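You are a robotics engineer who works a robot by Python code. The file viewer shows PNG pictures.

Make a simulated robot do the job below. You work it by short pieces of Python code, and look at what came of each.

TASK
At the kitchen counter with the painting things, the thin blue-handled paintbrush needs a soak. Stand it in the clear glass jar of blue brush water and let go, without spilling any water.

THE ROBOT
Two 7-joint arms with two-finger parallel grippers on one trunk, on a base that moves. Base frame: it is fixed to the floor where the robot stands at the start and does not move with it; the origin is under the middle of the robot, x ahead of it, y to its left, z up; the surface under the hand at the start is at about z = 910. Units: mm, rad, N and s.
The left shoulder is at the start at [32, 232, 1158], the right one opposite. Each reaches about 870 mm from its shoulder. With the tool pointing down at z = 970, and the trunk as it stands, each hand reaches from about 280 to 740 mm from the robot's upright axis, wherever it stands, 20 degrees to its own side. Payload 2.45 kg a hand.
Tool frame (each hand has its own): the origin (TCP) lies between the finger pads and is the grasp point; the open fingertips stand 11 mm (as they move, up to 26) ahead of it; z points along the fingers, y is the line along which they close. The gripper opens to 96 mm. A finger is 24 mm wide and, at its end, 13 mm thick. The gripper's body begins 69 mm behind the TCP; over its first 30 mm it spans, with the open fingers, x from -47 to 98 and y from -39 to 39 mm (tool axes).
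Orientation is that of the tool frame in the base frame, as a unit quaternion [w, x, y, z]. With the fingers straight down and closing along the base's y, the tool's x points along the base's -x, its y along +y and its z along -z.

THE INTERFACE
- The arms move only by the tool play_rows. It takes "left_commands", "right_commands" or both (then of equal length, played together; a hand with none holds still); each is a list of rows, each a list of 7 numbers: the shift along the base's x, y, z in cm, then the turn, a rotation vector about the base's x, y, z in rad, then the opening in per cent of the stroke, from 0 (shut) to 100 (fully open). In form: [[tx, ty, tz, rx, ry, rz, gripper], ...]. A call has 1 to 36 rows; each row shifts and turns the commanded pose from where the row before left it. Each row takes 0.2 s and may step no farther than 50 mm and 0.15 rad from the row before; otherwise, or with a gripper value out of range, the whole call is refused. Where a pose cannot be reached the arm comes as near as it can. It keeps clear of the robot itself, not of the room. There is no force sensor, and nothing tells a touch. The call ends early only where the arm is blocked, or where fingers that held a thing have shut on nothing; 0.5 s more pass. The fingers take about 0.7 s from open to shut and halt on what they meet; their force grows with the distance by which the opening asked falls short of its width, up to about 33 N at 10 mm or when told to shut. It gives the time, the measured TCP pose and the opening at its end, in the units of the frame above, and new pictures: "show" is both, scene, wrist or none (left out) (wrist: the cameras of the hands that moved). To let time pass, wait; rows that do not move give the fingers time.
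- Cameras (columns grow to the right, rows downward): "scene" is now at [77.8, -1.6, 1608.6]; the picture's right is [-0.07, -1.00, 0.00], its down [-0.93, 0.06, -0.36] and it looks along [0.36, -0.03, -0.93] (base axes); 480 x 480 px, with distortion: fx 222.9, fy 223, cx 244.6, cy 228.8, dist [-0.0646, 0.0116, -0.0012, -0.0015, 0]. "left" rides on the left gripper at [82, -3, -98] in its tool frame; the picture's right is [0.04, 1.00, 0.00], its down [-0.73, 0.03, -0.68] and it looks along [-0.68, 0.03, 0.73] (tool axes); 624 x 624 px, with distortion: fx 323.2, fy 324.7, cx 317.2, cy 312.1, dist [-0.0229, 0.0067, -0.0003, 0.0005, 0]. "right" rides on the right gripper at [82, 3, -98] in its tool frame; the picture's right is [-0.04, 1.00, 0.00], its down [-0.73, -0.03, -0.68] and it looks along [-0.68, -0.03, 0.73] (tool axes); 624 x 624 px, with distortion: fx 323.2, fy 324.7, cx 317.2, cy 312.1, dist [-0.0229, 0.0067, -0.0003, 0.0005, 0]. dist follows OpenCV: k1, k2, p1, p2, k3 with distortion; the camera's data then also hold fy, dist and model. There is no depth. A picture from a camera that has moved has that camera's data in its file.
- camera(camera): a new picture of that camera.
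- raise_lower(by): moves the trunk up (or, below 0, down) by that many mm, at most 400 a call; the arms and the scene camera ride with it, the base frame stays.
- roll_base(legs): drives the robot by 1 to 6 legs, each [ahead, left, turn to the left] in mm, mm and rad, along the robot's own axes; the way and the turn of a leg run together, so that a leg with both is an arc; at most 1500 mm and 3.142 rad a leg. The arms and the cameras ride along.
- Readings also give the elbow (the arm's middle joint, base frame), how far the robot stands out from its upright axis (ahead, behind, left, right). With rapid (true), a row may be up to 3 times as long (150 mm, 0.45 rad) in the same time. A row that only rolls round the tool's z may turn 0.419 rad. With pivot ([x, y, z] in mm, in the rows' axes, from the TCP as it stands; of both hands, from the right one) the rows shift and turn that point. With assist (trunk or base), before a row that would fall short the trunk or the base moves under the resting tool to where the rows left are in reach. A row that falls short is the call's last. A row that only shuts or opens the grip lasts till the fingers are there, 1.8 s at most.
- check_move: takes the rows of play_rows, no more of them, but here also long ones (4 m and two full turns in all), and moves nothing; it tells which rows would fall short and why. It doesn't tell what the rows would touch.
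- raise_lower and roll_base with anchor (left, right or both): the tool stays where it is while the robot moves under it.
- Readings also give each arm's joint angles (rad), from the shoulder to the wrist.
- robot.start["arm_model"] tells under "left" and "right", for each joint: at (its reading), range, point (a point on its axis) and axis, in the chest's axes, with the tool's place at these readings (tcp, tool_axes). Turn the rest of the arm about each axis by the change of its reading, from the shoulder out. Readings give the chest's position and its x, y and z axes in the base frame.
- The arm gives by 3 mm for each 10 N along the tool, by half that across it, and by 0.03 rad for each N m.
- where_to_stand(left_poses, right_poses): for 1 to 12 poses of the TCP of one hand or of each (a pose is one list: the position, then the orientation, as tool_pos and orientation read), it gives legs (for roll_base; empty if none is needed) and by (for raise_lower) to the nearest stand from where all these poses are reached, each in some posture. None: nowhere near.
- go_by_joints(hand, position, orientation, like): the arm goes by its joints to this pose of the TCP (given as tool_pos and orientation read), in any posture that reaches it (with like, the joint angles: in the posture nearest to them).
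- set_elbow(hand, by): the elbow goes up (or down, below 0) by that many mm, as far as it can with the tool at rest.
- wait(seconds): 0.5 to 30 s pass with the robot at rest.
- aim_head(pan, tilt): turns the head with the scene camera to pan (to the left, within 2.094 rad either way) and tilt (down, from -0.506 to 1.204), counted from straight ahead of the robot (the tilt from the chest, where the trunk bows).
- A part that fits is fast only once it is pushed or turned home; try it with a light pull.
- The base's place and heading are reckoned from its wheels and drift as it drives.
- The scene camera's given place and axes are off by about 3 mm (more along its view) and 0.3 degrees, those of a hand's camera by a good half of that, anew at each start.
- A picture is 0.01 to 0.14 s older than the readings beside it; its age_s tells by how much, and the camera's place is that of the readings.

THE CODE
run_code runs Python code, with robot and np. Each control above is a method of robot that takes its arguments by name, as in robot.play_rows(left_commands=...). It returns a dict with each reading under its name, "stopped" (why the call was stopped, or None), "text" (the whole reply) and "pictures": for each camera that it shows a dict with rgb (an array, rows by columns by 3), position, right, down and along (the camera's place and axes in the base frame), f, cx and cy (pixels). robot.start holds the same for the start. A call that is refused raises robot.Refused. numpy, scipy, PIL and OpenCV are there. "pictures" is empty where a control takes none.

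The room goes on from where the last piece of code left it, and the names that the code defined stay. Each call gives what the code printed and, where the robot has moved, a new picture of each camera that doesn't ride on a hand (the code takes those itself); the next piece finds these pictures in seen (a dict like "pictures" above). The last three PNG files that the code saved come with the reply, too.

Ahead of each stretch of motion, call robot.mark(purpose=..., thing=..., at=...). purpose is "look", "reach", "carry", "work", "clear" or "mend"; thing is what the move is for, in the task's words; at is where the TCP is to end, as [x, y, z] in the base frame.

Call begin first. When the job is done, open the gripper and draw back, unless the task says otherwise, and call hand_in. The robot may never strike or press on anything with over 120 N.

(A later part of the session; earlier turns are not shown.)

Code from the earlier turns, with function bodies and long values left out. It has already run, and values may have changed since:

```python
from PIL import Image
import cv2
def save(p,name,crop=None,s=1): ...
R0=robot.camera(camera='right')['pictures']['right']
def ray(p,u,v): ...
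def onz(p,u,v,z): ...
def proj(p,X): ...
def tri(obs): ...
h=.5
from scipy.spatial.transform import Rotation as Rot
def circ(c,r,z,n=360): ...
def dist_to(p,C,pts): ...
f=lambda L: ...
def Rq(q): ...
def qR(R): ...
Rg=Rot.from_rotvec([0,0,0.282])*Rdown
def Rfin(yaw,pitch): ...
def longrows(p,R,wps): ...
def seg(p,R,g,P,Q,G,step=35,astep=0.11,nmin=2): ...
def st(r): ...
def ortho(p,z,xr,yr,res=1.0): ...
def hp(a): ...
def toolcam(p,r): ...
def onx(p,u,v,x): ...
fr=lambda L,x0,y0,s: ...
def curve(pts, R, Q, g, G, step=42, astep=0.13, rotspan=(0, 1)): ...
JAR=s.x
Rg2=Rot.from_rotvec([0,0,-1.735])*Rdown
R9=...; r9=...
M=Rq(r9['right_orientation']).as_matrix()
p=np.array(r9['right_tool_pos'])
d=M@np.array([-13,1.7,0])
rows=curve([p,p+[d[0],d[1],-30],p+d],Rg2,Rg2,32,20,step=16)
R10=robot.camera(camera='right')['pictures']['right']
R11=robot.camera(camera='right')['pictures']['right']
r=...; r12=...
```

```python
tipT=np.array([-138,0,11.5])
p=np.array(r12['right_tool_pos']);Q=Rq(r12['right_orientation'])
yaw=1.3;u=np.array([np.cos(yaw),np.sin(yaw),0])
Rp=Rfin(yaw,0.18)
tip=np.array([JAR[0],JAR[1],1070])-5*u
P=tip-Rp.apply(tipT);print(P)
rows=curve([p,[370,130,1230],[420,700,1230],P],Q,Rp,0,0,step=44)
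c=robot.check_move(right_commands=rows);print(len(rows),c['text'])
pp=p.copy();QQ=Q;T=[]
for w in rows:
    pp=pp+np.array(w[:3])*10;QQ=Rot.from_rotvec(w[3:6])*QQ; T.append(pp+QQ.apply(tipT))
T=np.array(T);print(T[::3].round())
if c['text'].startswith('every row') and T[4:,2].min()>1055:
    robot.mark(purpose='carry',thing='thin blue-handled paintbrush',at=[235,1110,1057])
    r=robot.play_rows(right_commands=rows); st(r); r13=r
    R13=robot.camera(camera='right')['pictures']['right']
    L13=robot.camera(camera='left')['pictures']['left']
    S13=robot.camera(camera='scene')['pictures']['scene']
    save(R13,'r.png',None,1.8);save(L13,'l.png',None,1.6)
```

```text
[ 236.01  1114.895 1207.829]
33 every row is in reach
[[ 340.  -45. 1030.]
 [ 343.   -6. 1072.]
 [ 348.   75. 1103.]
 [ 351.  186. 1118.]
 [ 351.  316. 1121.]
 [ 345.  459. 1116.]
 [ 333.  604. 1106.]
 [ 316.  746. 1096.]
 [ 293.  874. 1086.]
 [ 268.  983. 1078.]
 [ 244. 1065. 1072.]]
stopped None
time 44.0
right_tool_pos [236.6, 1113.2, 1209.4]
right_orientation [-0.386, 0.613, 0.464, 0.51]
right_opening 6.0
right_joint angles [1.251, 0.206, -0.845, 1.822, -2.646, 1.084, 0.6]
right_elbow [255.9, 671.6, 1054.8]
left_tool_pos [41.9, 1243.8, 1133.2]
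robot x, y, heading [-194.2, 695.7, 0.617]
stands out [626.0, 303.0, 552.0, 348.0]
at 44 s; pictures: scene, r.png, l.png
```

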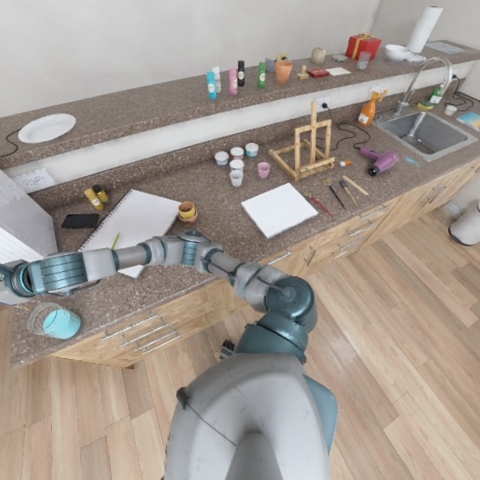

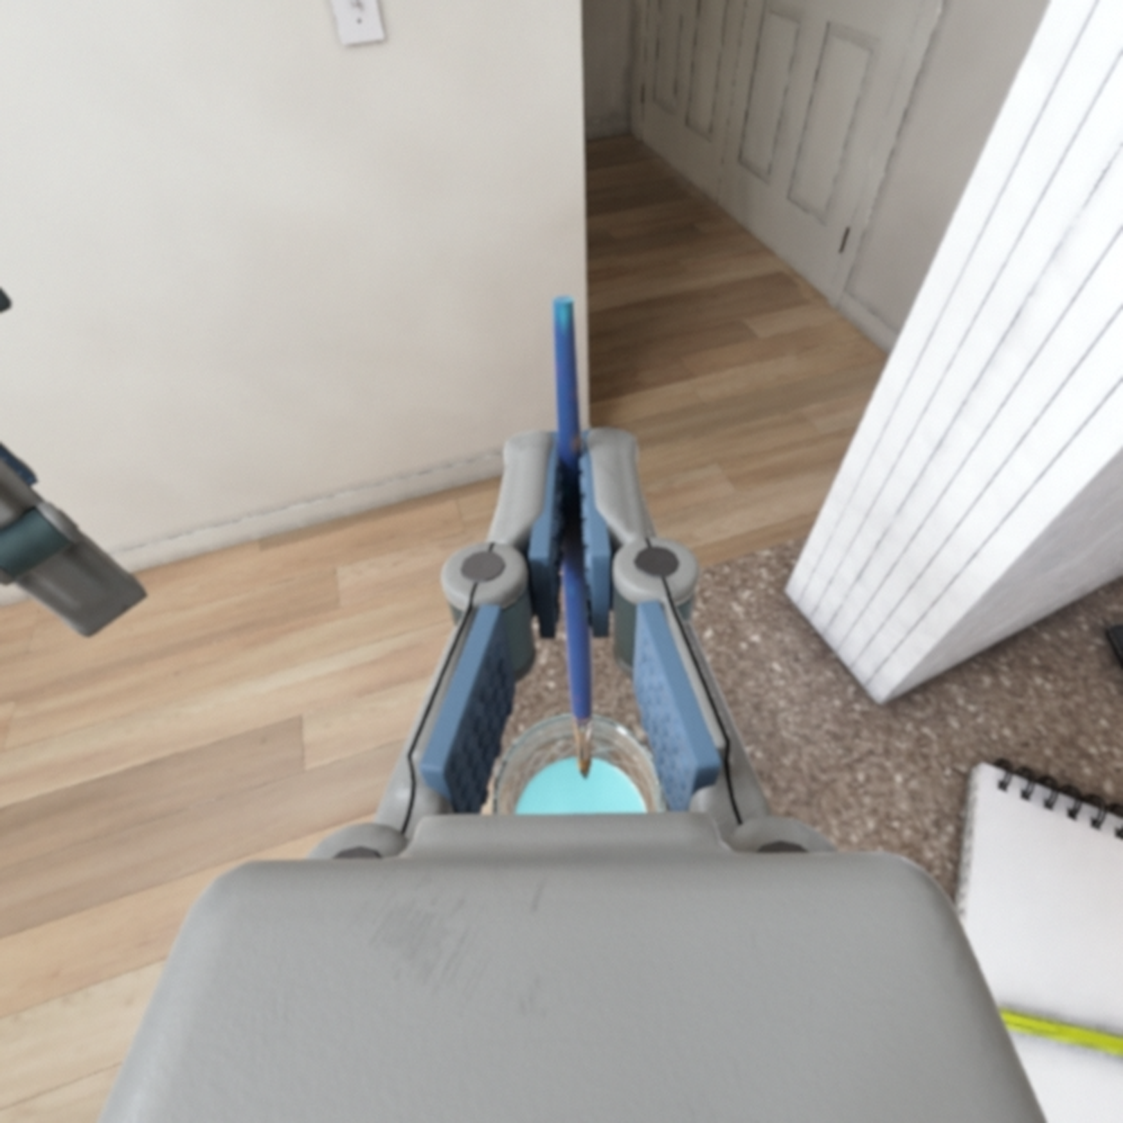

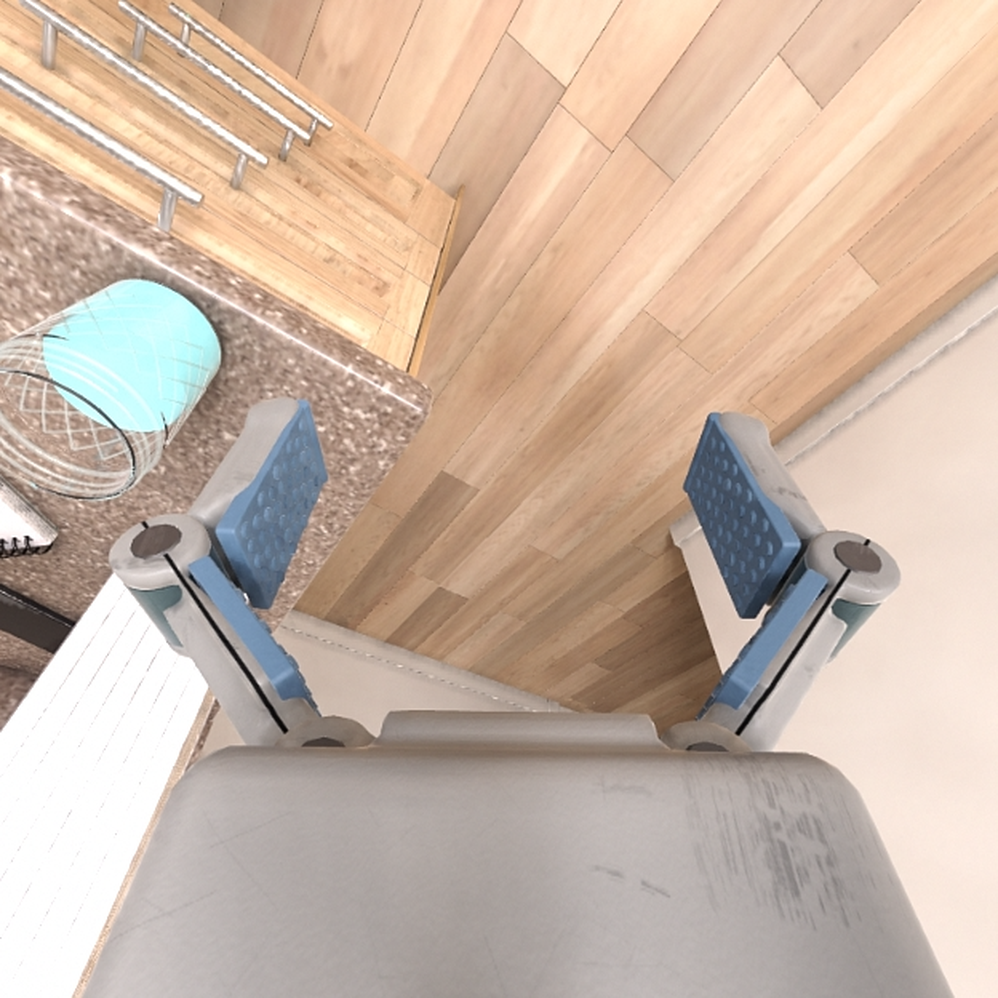

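```python
robot.mark(purpose='carry',thing='thin blue-handled paintbrush',at=[235,1110,1057])
r=robot.set_elbow(hand='right',by=140); st(r); r14=r
R14=robot.camera(camera='right')['pictures']['right']
def overlay(p,crop,s,name,extra=[]):
    im=np.array(Image.fromarray(p['rgb']).crop(crop).resize(((crop[2]-crop[0])*s,(crop[3]-crop[1])*s),Image.LANCZOS))
    for C,col in [(circ(JAR[:2],JAR[2],JAR[3],50),(255,0,0))]+[(e,(0,160,0)) for e in extra]:
        for q in proj(p,C): cv2.circle(im,(int((q[0]+.5-crop[0])*s),int((q[1]+.5-crop[1])*s)),3,col,-1)
    Image.fromarray(im).save(name)
p=np.array(r['right_tool_pos']);Q=Rq(r['right_orientation']);print('tip',p+Q.apply(tipT))
overlay(R14,(250,350,400,470),7,'r.png',[[p+Q.apply(tipT)]])
```

```text
stopped None
time 45.4
right_tool_pos [236.3, 1113.4, 1209.0]
right_orientation [-0.386, 0.613, 0.465, 0.509]
right_opening 6.0
right_joint angles [1.721, 0.417, -1.419, 1.82, -2.595, 0.813, 1.164]
right_elbow [293.5, 620.2, 1194.4]
left_tool_pos [41.6, 1243.6, 1133.1]
robot x, y, heading [-194.2, 695.8, 0.617]
stands out [626.0, 303.0, 551.0, 405.0]
tip [ 232.523 1099.841 1071.239]
at 45 s; pictures: scene, r.png
```

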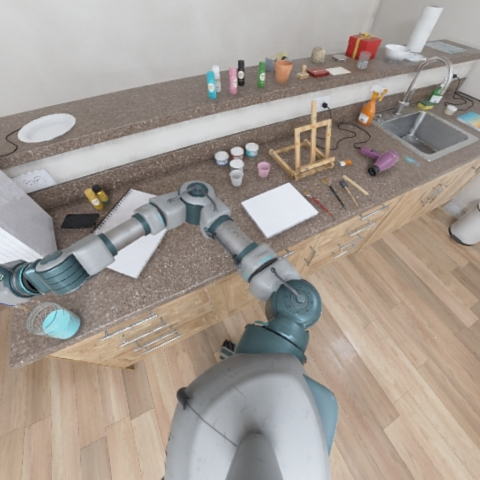

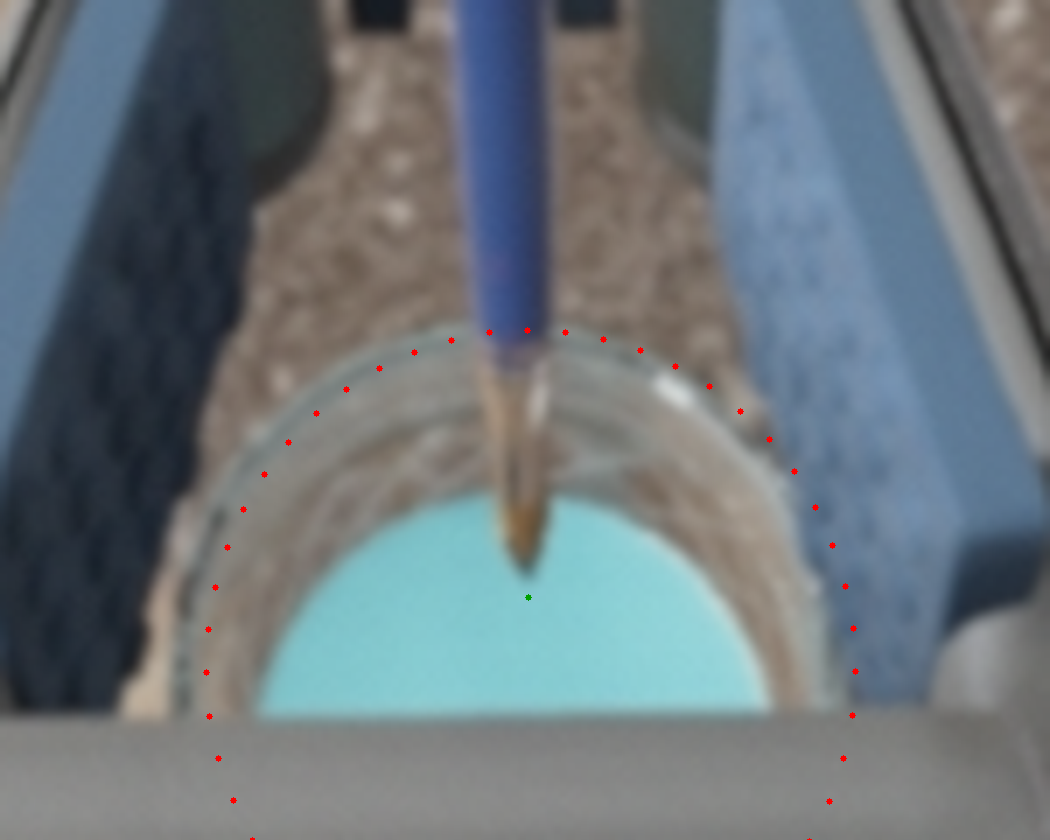

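```python
JAR[:2]=[231.7,1107.7]
Rf=Rfin(yaw,0.24)
P=np.array([JAR[0],JAR[1],921])-17*u-Rf.apply(tipT);print(P)
rows=seg(p,Q,0,P,Rf,0,step=19)
c=robot.check_move(right_commands=rows);print(len(rows),c['text'])
if c['text'].startswith('every row'):
    robot.mark(purpose='carry',thing='thin blue-handled paintbrush',at=[float(a) for a in P])
    r=robot.play_rows(right_commands=rows); st(r); r15=r
    R15=robot.camera(camera='right')['pictures']['right']
    L15=robot.camera(camera='left')['pictures']['left']
    p=np.array(r['right_tool_pos']);Q=Rq(r['right_orientation']);print('tip',p+Q.apply(tipT))
    overlay(R15,(160,140,480,480),3,'r.png',[[p+Q.apply(tipT)]])
    overlay(L15,(0,120,170,340),5,'l.png',[[p+Q.apply(tipT)]])
```

```text
[ 232.939 1112.164 1057.778]
11 every row is in reach
stopped None
time 48.0
right_tool_pos [233.7, 1112.3, 1056.9]
right_orientation [-0.373, 0.625, 0.476, 0.494]
right_opening 6.0
right_joint angles [1.239, 0.386, -1.257, 1.843, -2.869, 0.826, 0.977]
right_elbow [273.6, 619.2, 1038.2]
left_tool_pos [41.6, 1243.8, 1132.9]
robot x, y, heading [-194.2, 695.8, 0.617]
stands out [624.0, 303.0, 551.0, 400.0]
tip [ 228.558 1091.824  920.04 ]
at 48 s; pictures: scene, r.png, l.png
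```

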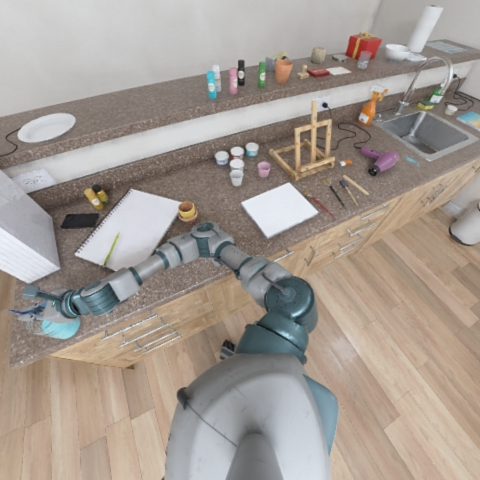

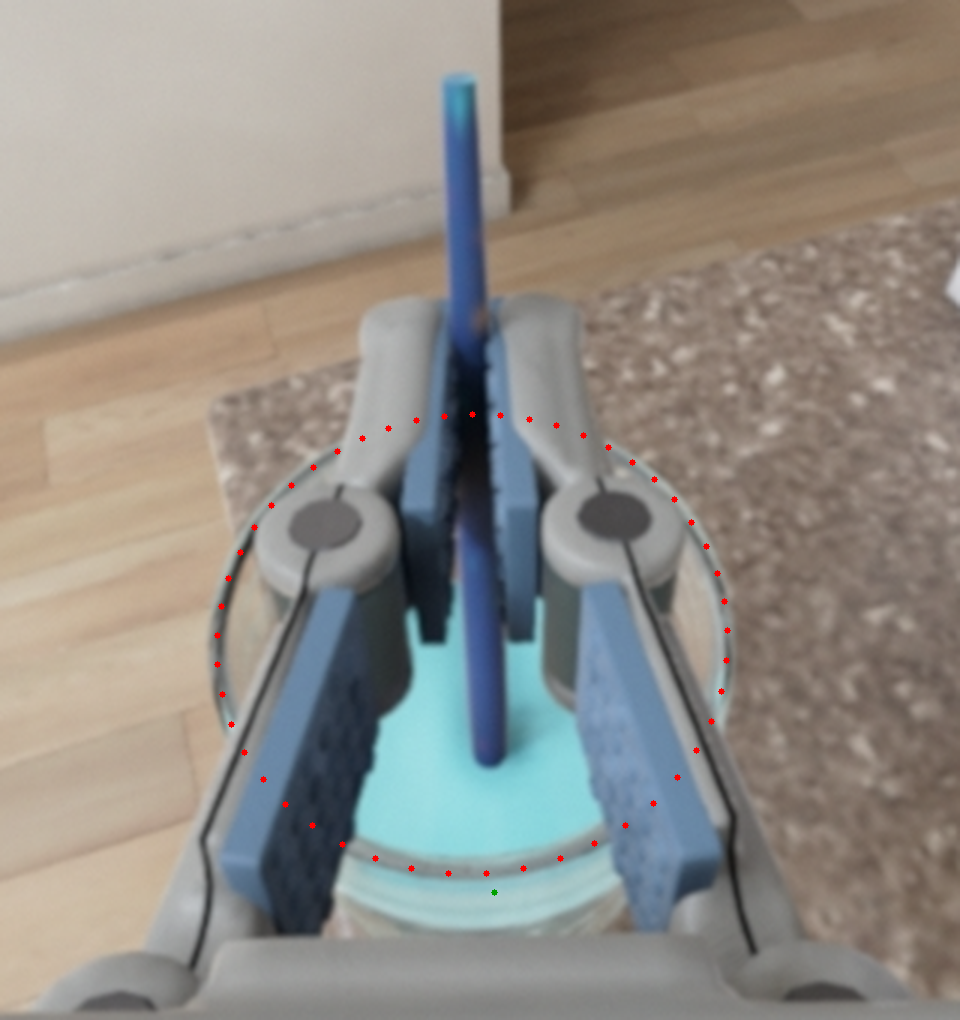

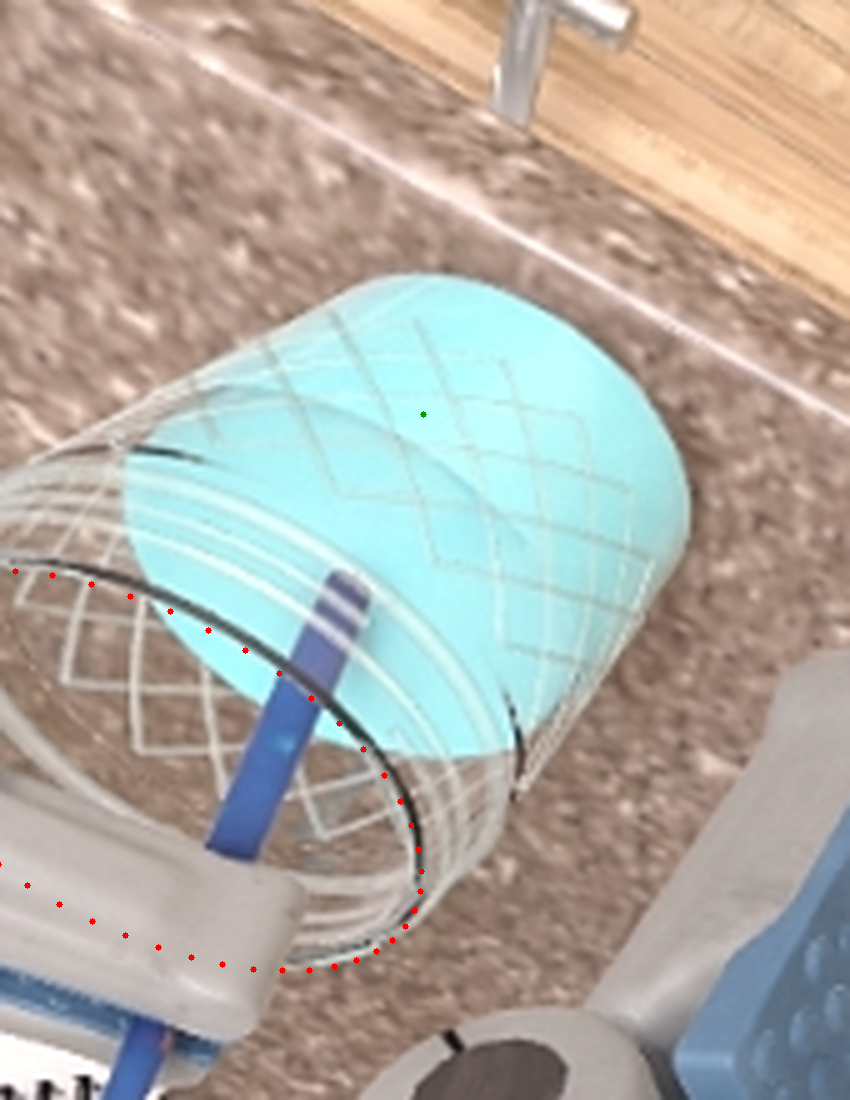

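```python
Pend=p-75*u+[0,0,140]
back=curve([p,p-20*u+[0,0,45],Pend],Rf,Rf,40,100,step=24)
print(robot.check_move(right_commands=back)['text'])
robot.mark(purpose='clear',thing='thin blue-handled paintbrush',at=[float(a) for a in Pend])
r=robot.play_rows(right_commands=[[0,0,0,0,0,0,12],[0,0,0,0,0,0,24],[0,0,0,0,0,0,40]]); st(r)
R16=robot.camera(camera='right')['pictures']['right']
L16=robot.camera(camera='left')['pictures']['left']
overlay(R16,(160,140,480,480),3,'r.png')
overlay(L16,(0,150,170,400),4,'l.png')
```

```text
every row is in reach
stopped None
time 49.4
right_tool_pos [232.9, 1112.4, 1057.3]
right_orientation [-0.371, 0.626, 0.478, 0.492]
right_opening 38.0
right_joint angles [1.241, 0.384, -1.257, 1.84, -2.862, 0.827, 0.974]
right_elbow [273.6, 619.2, 1038.2]
left_tool_pos [41.8, 1243.9, 1133.2]
robot x, y, heading [-194.2, 695.8, 0.617]
stands out [635.0, 303.0, 551.0, 400.0]
at 49 s; pictures: scene, r.png, l.png
```

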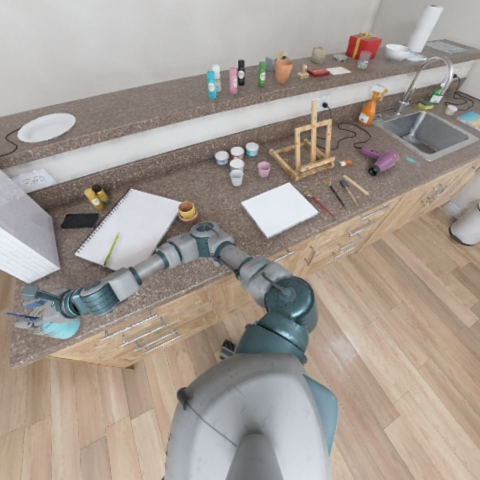

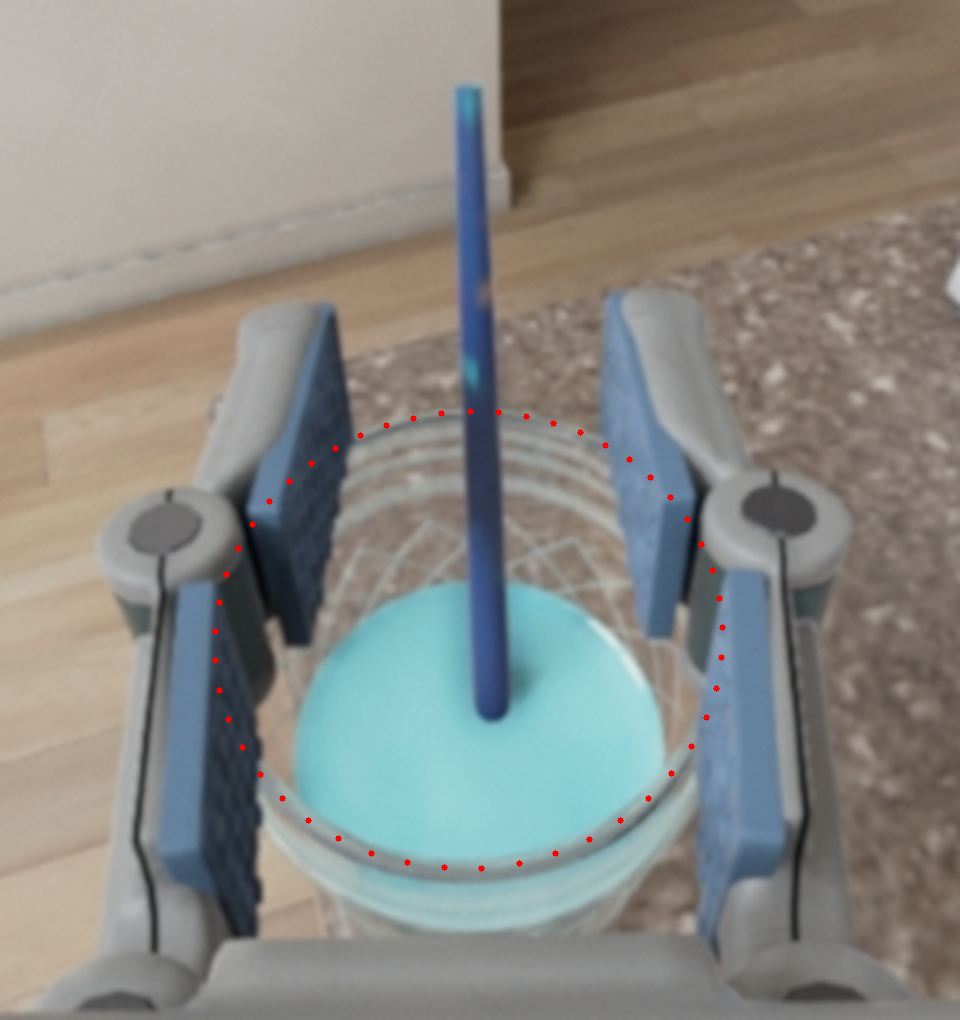

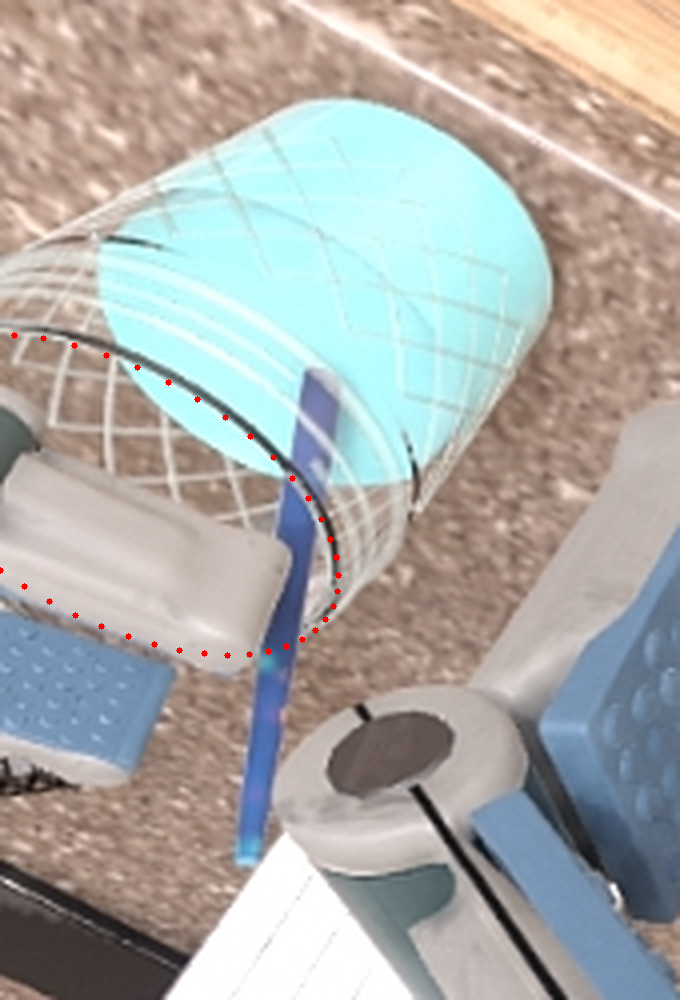

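```python
r=robot.play_rows(right_commands=back); st(r)
R17=robot.camera(camera='right')['pictures']['right']
L17=robot.camera(camera='left')['pictures']['left']
S17=robot.camera(camera='scene')['pictures']['scene']
save(R17,'r.png',None,1.6);save(L17,'l.png',(0,100,300,420),3);save(S17,'s.png',(0,60,440,380),3)
```

```text
stopped None
time 51.6
right_tool_pos [212.7, 1041.2, 1197.3]
right_orientation [-0.372, 0.625, 0.478, 0.493]
right_opening 96.1
right_joint angles [1.484, 0.51, -1.126, 2.096, -2.531, 1.073, 0.956]
right_elbow [301.3, 586.0, 1125.5]
left_tool_pos [41.7, 1243.8, 1133.3]
robot x, y, heading [-194.2, 695.8, 0.617]
stands out [583.0, 303.0, 551.0, 448.0]
at 52 s; pictures: scene, r.png, l.png, s.png
```

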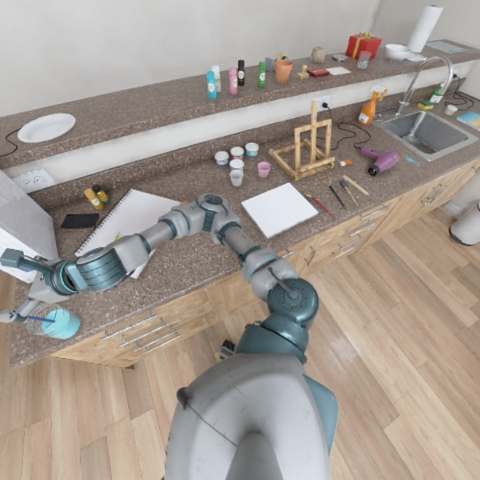

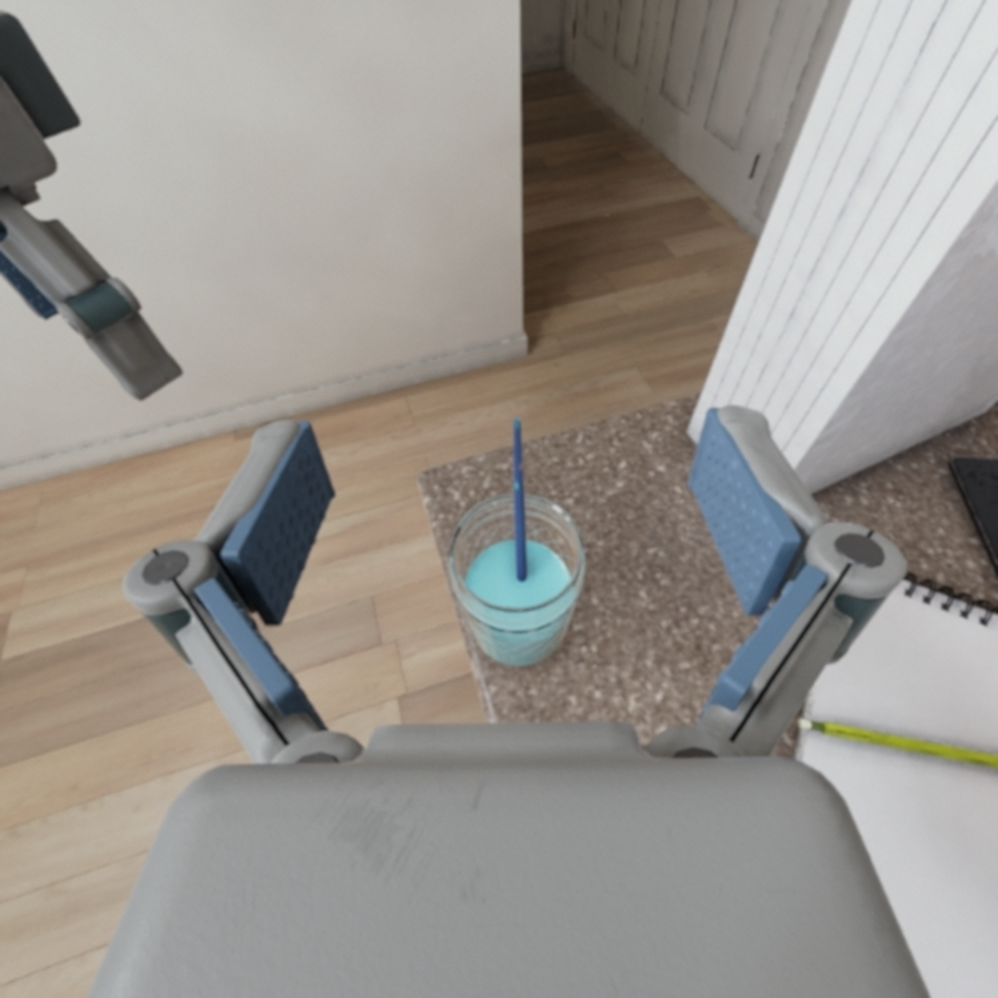

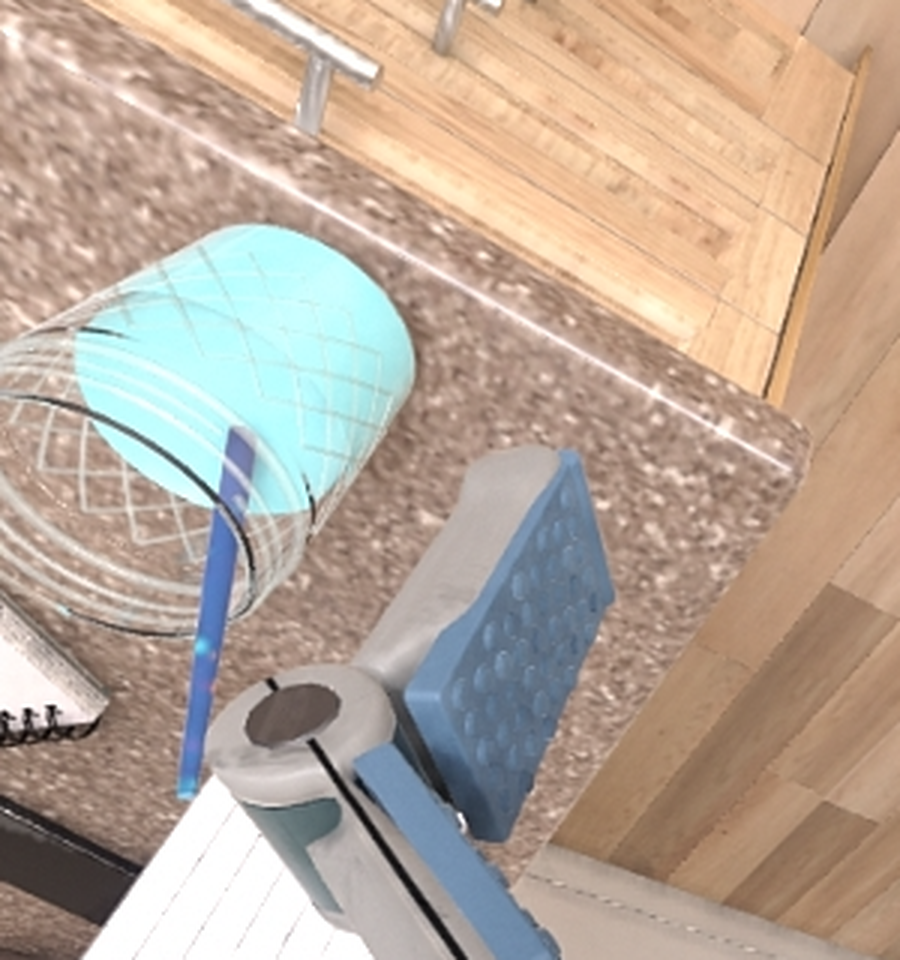

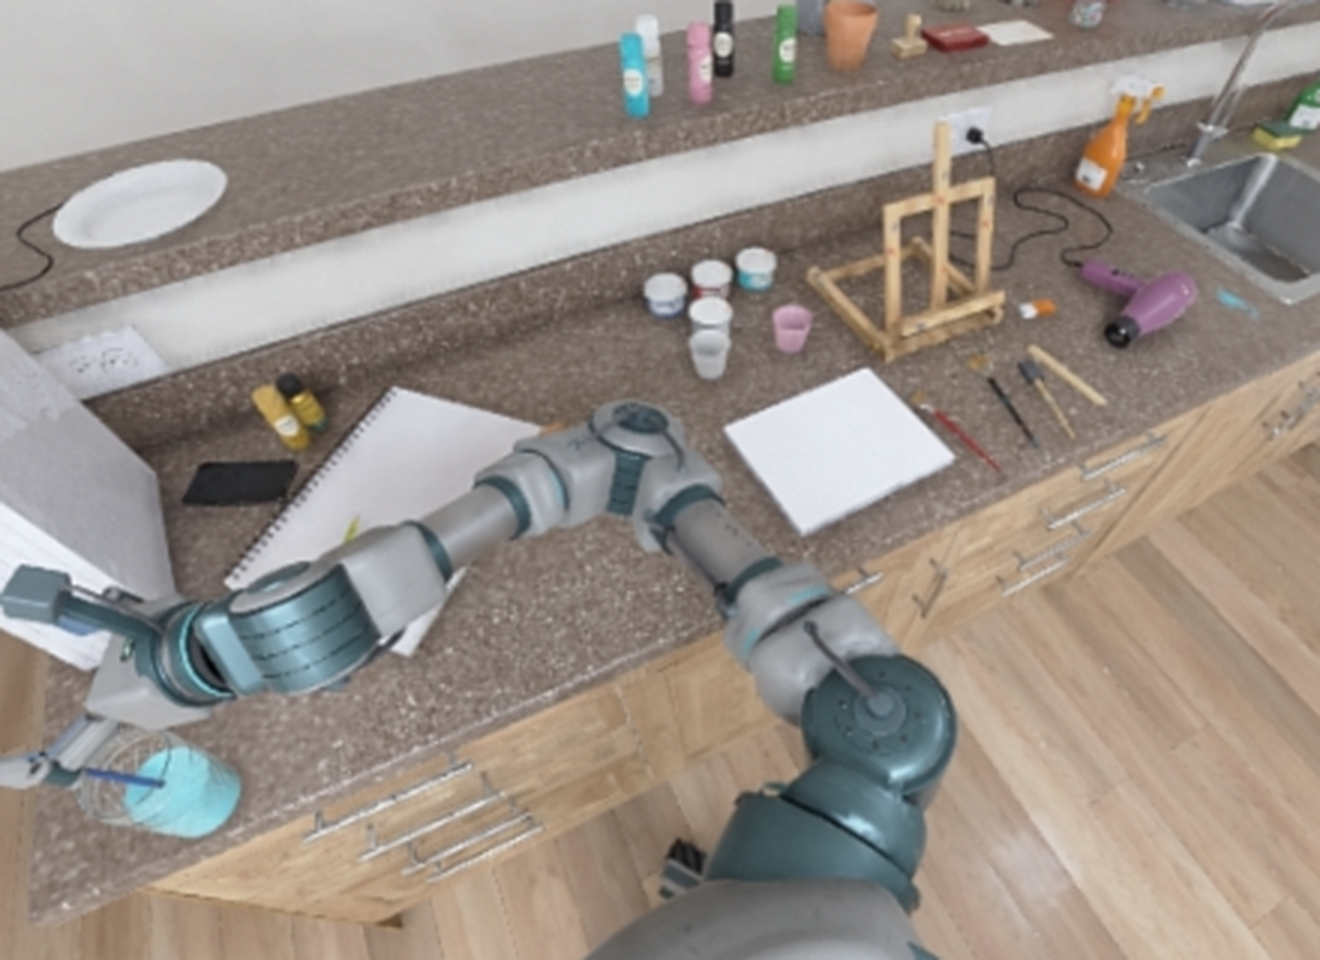

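Request:
hand_in()

```text
Handed in.
```

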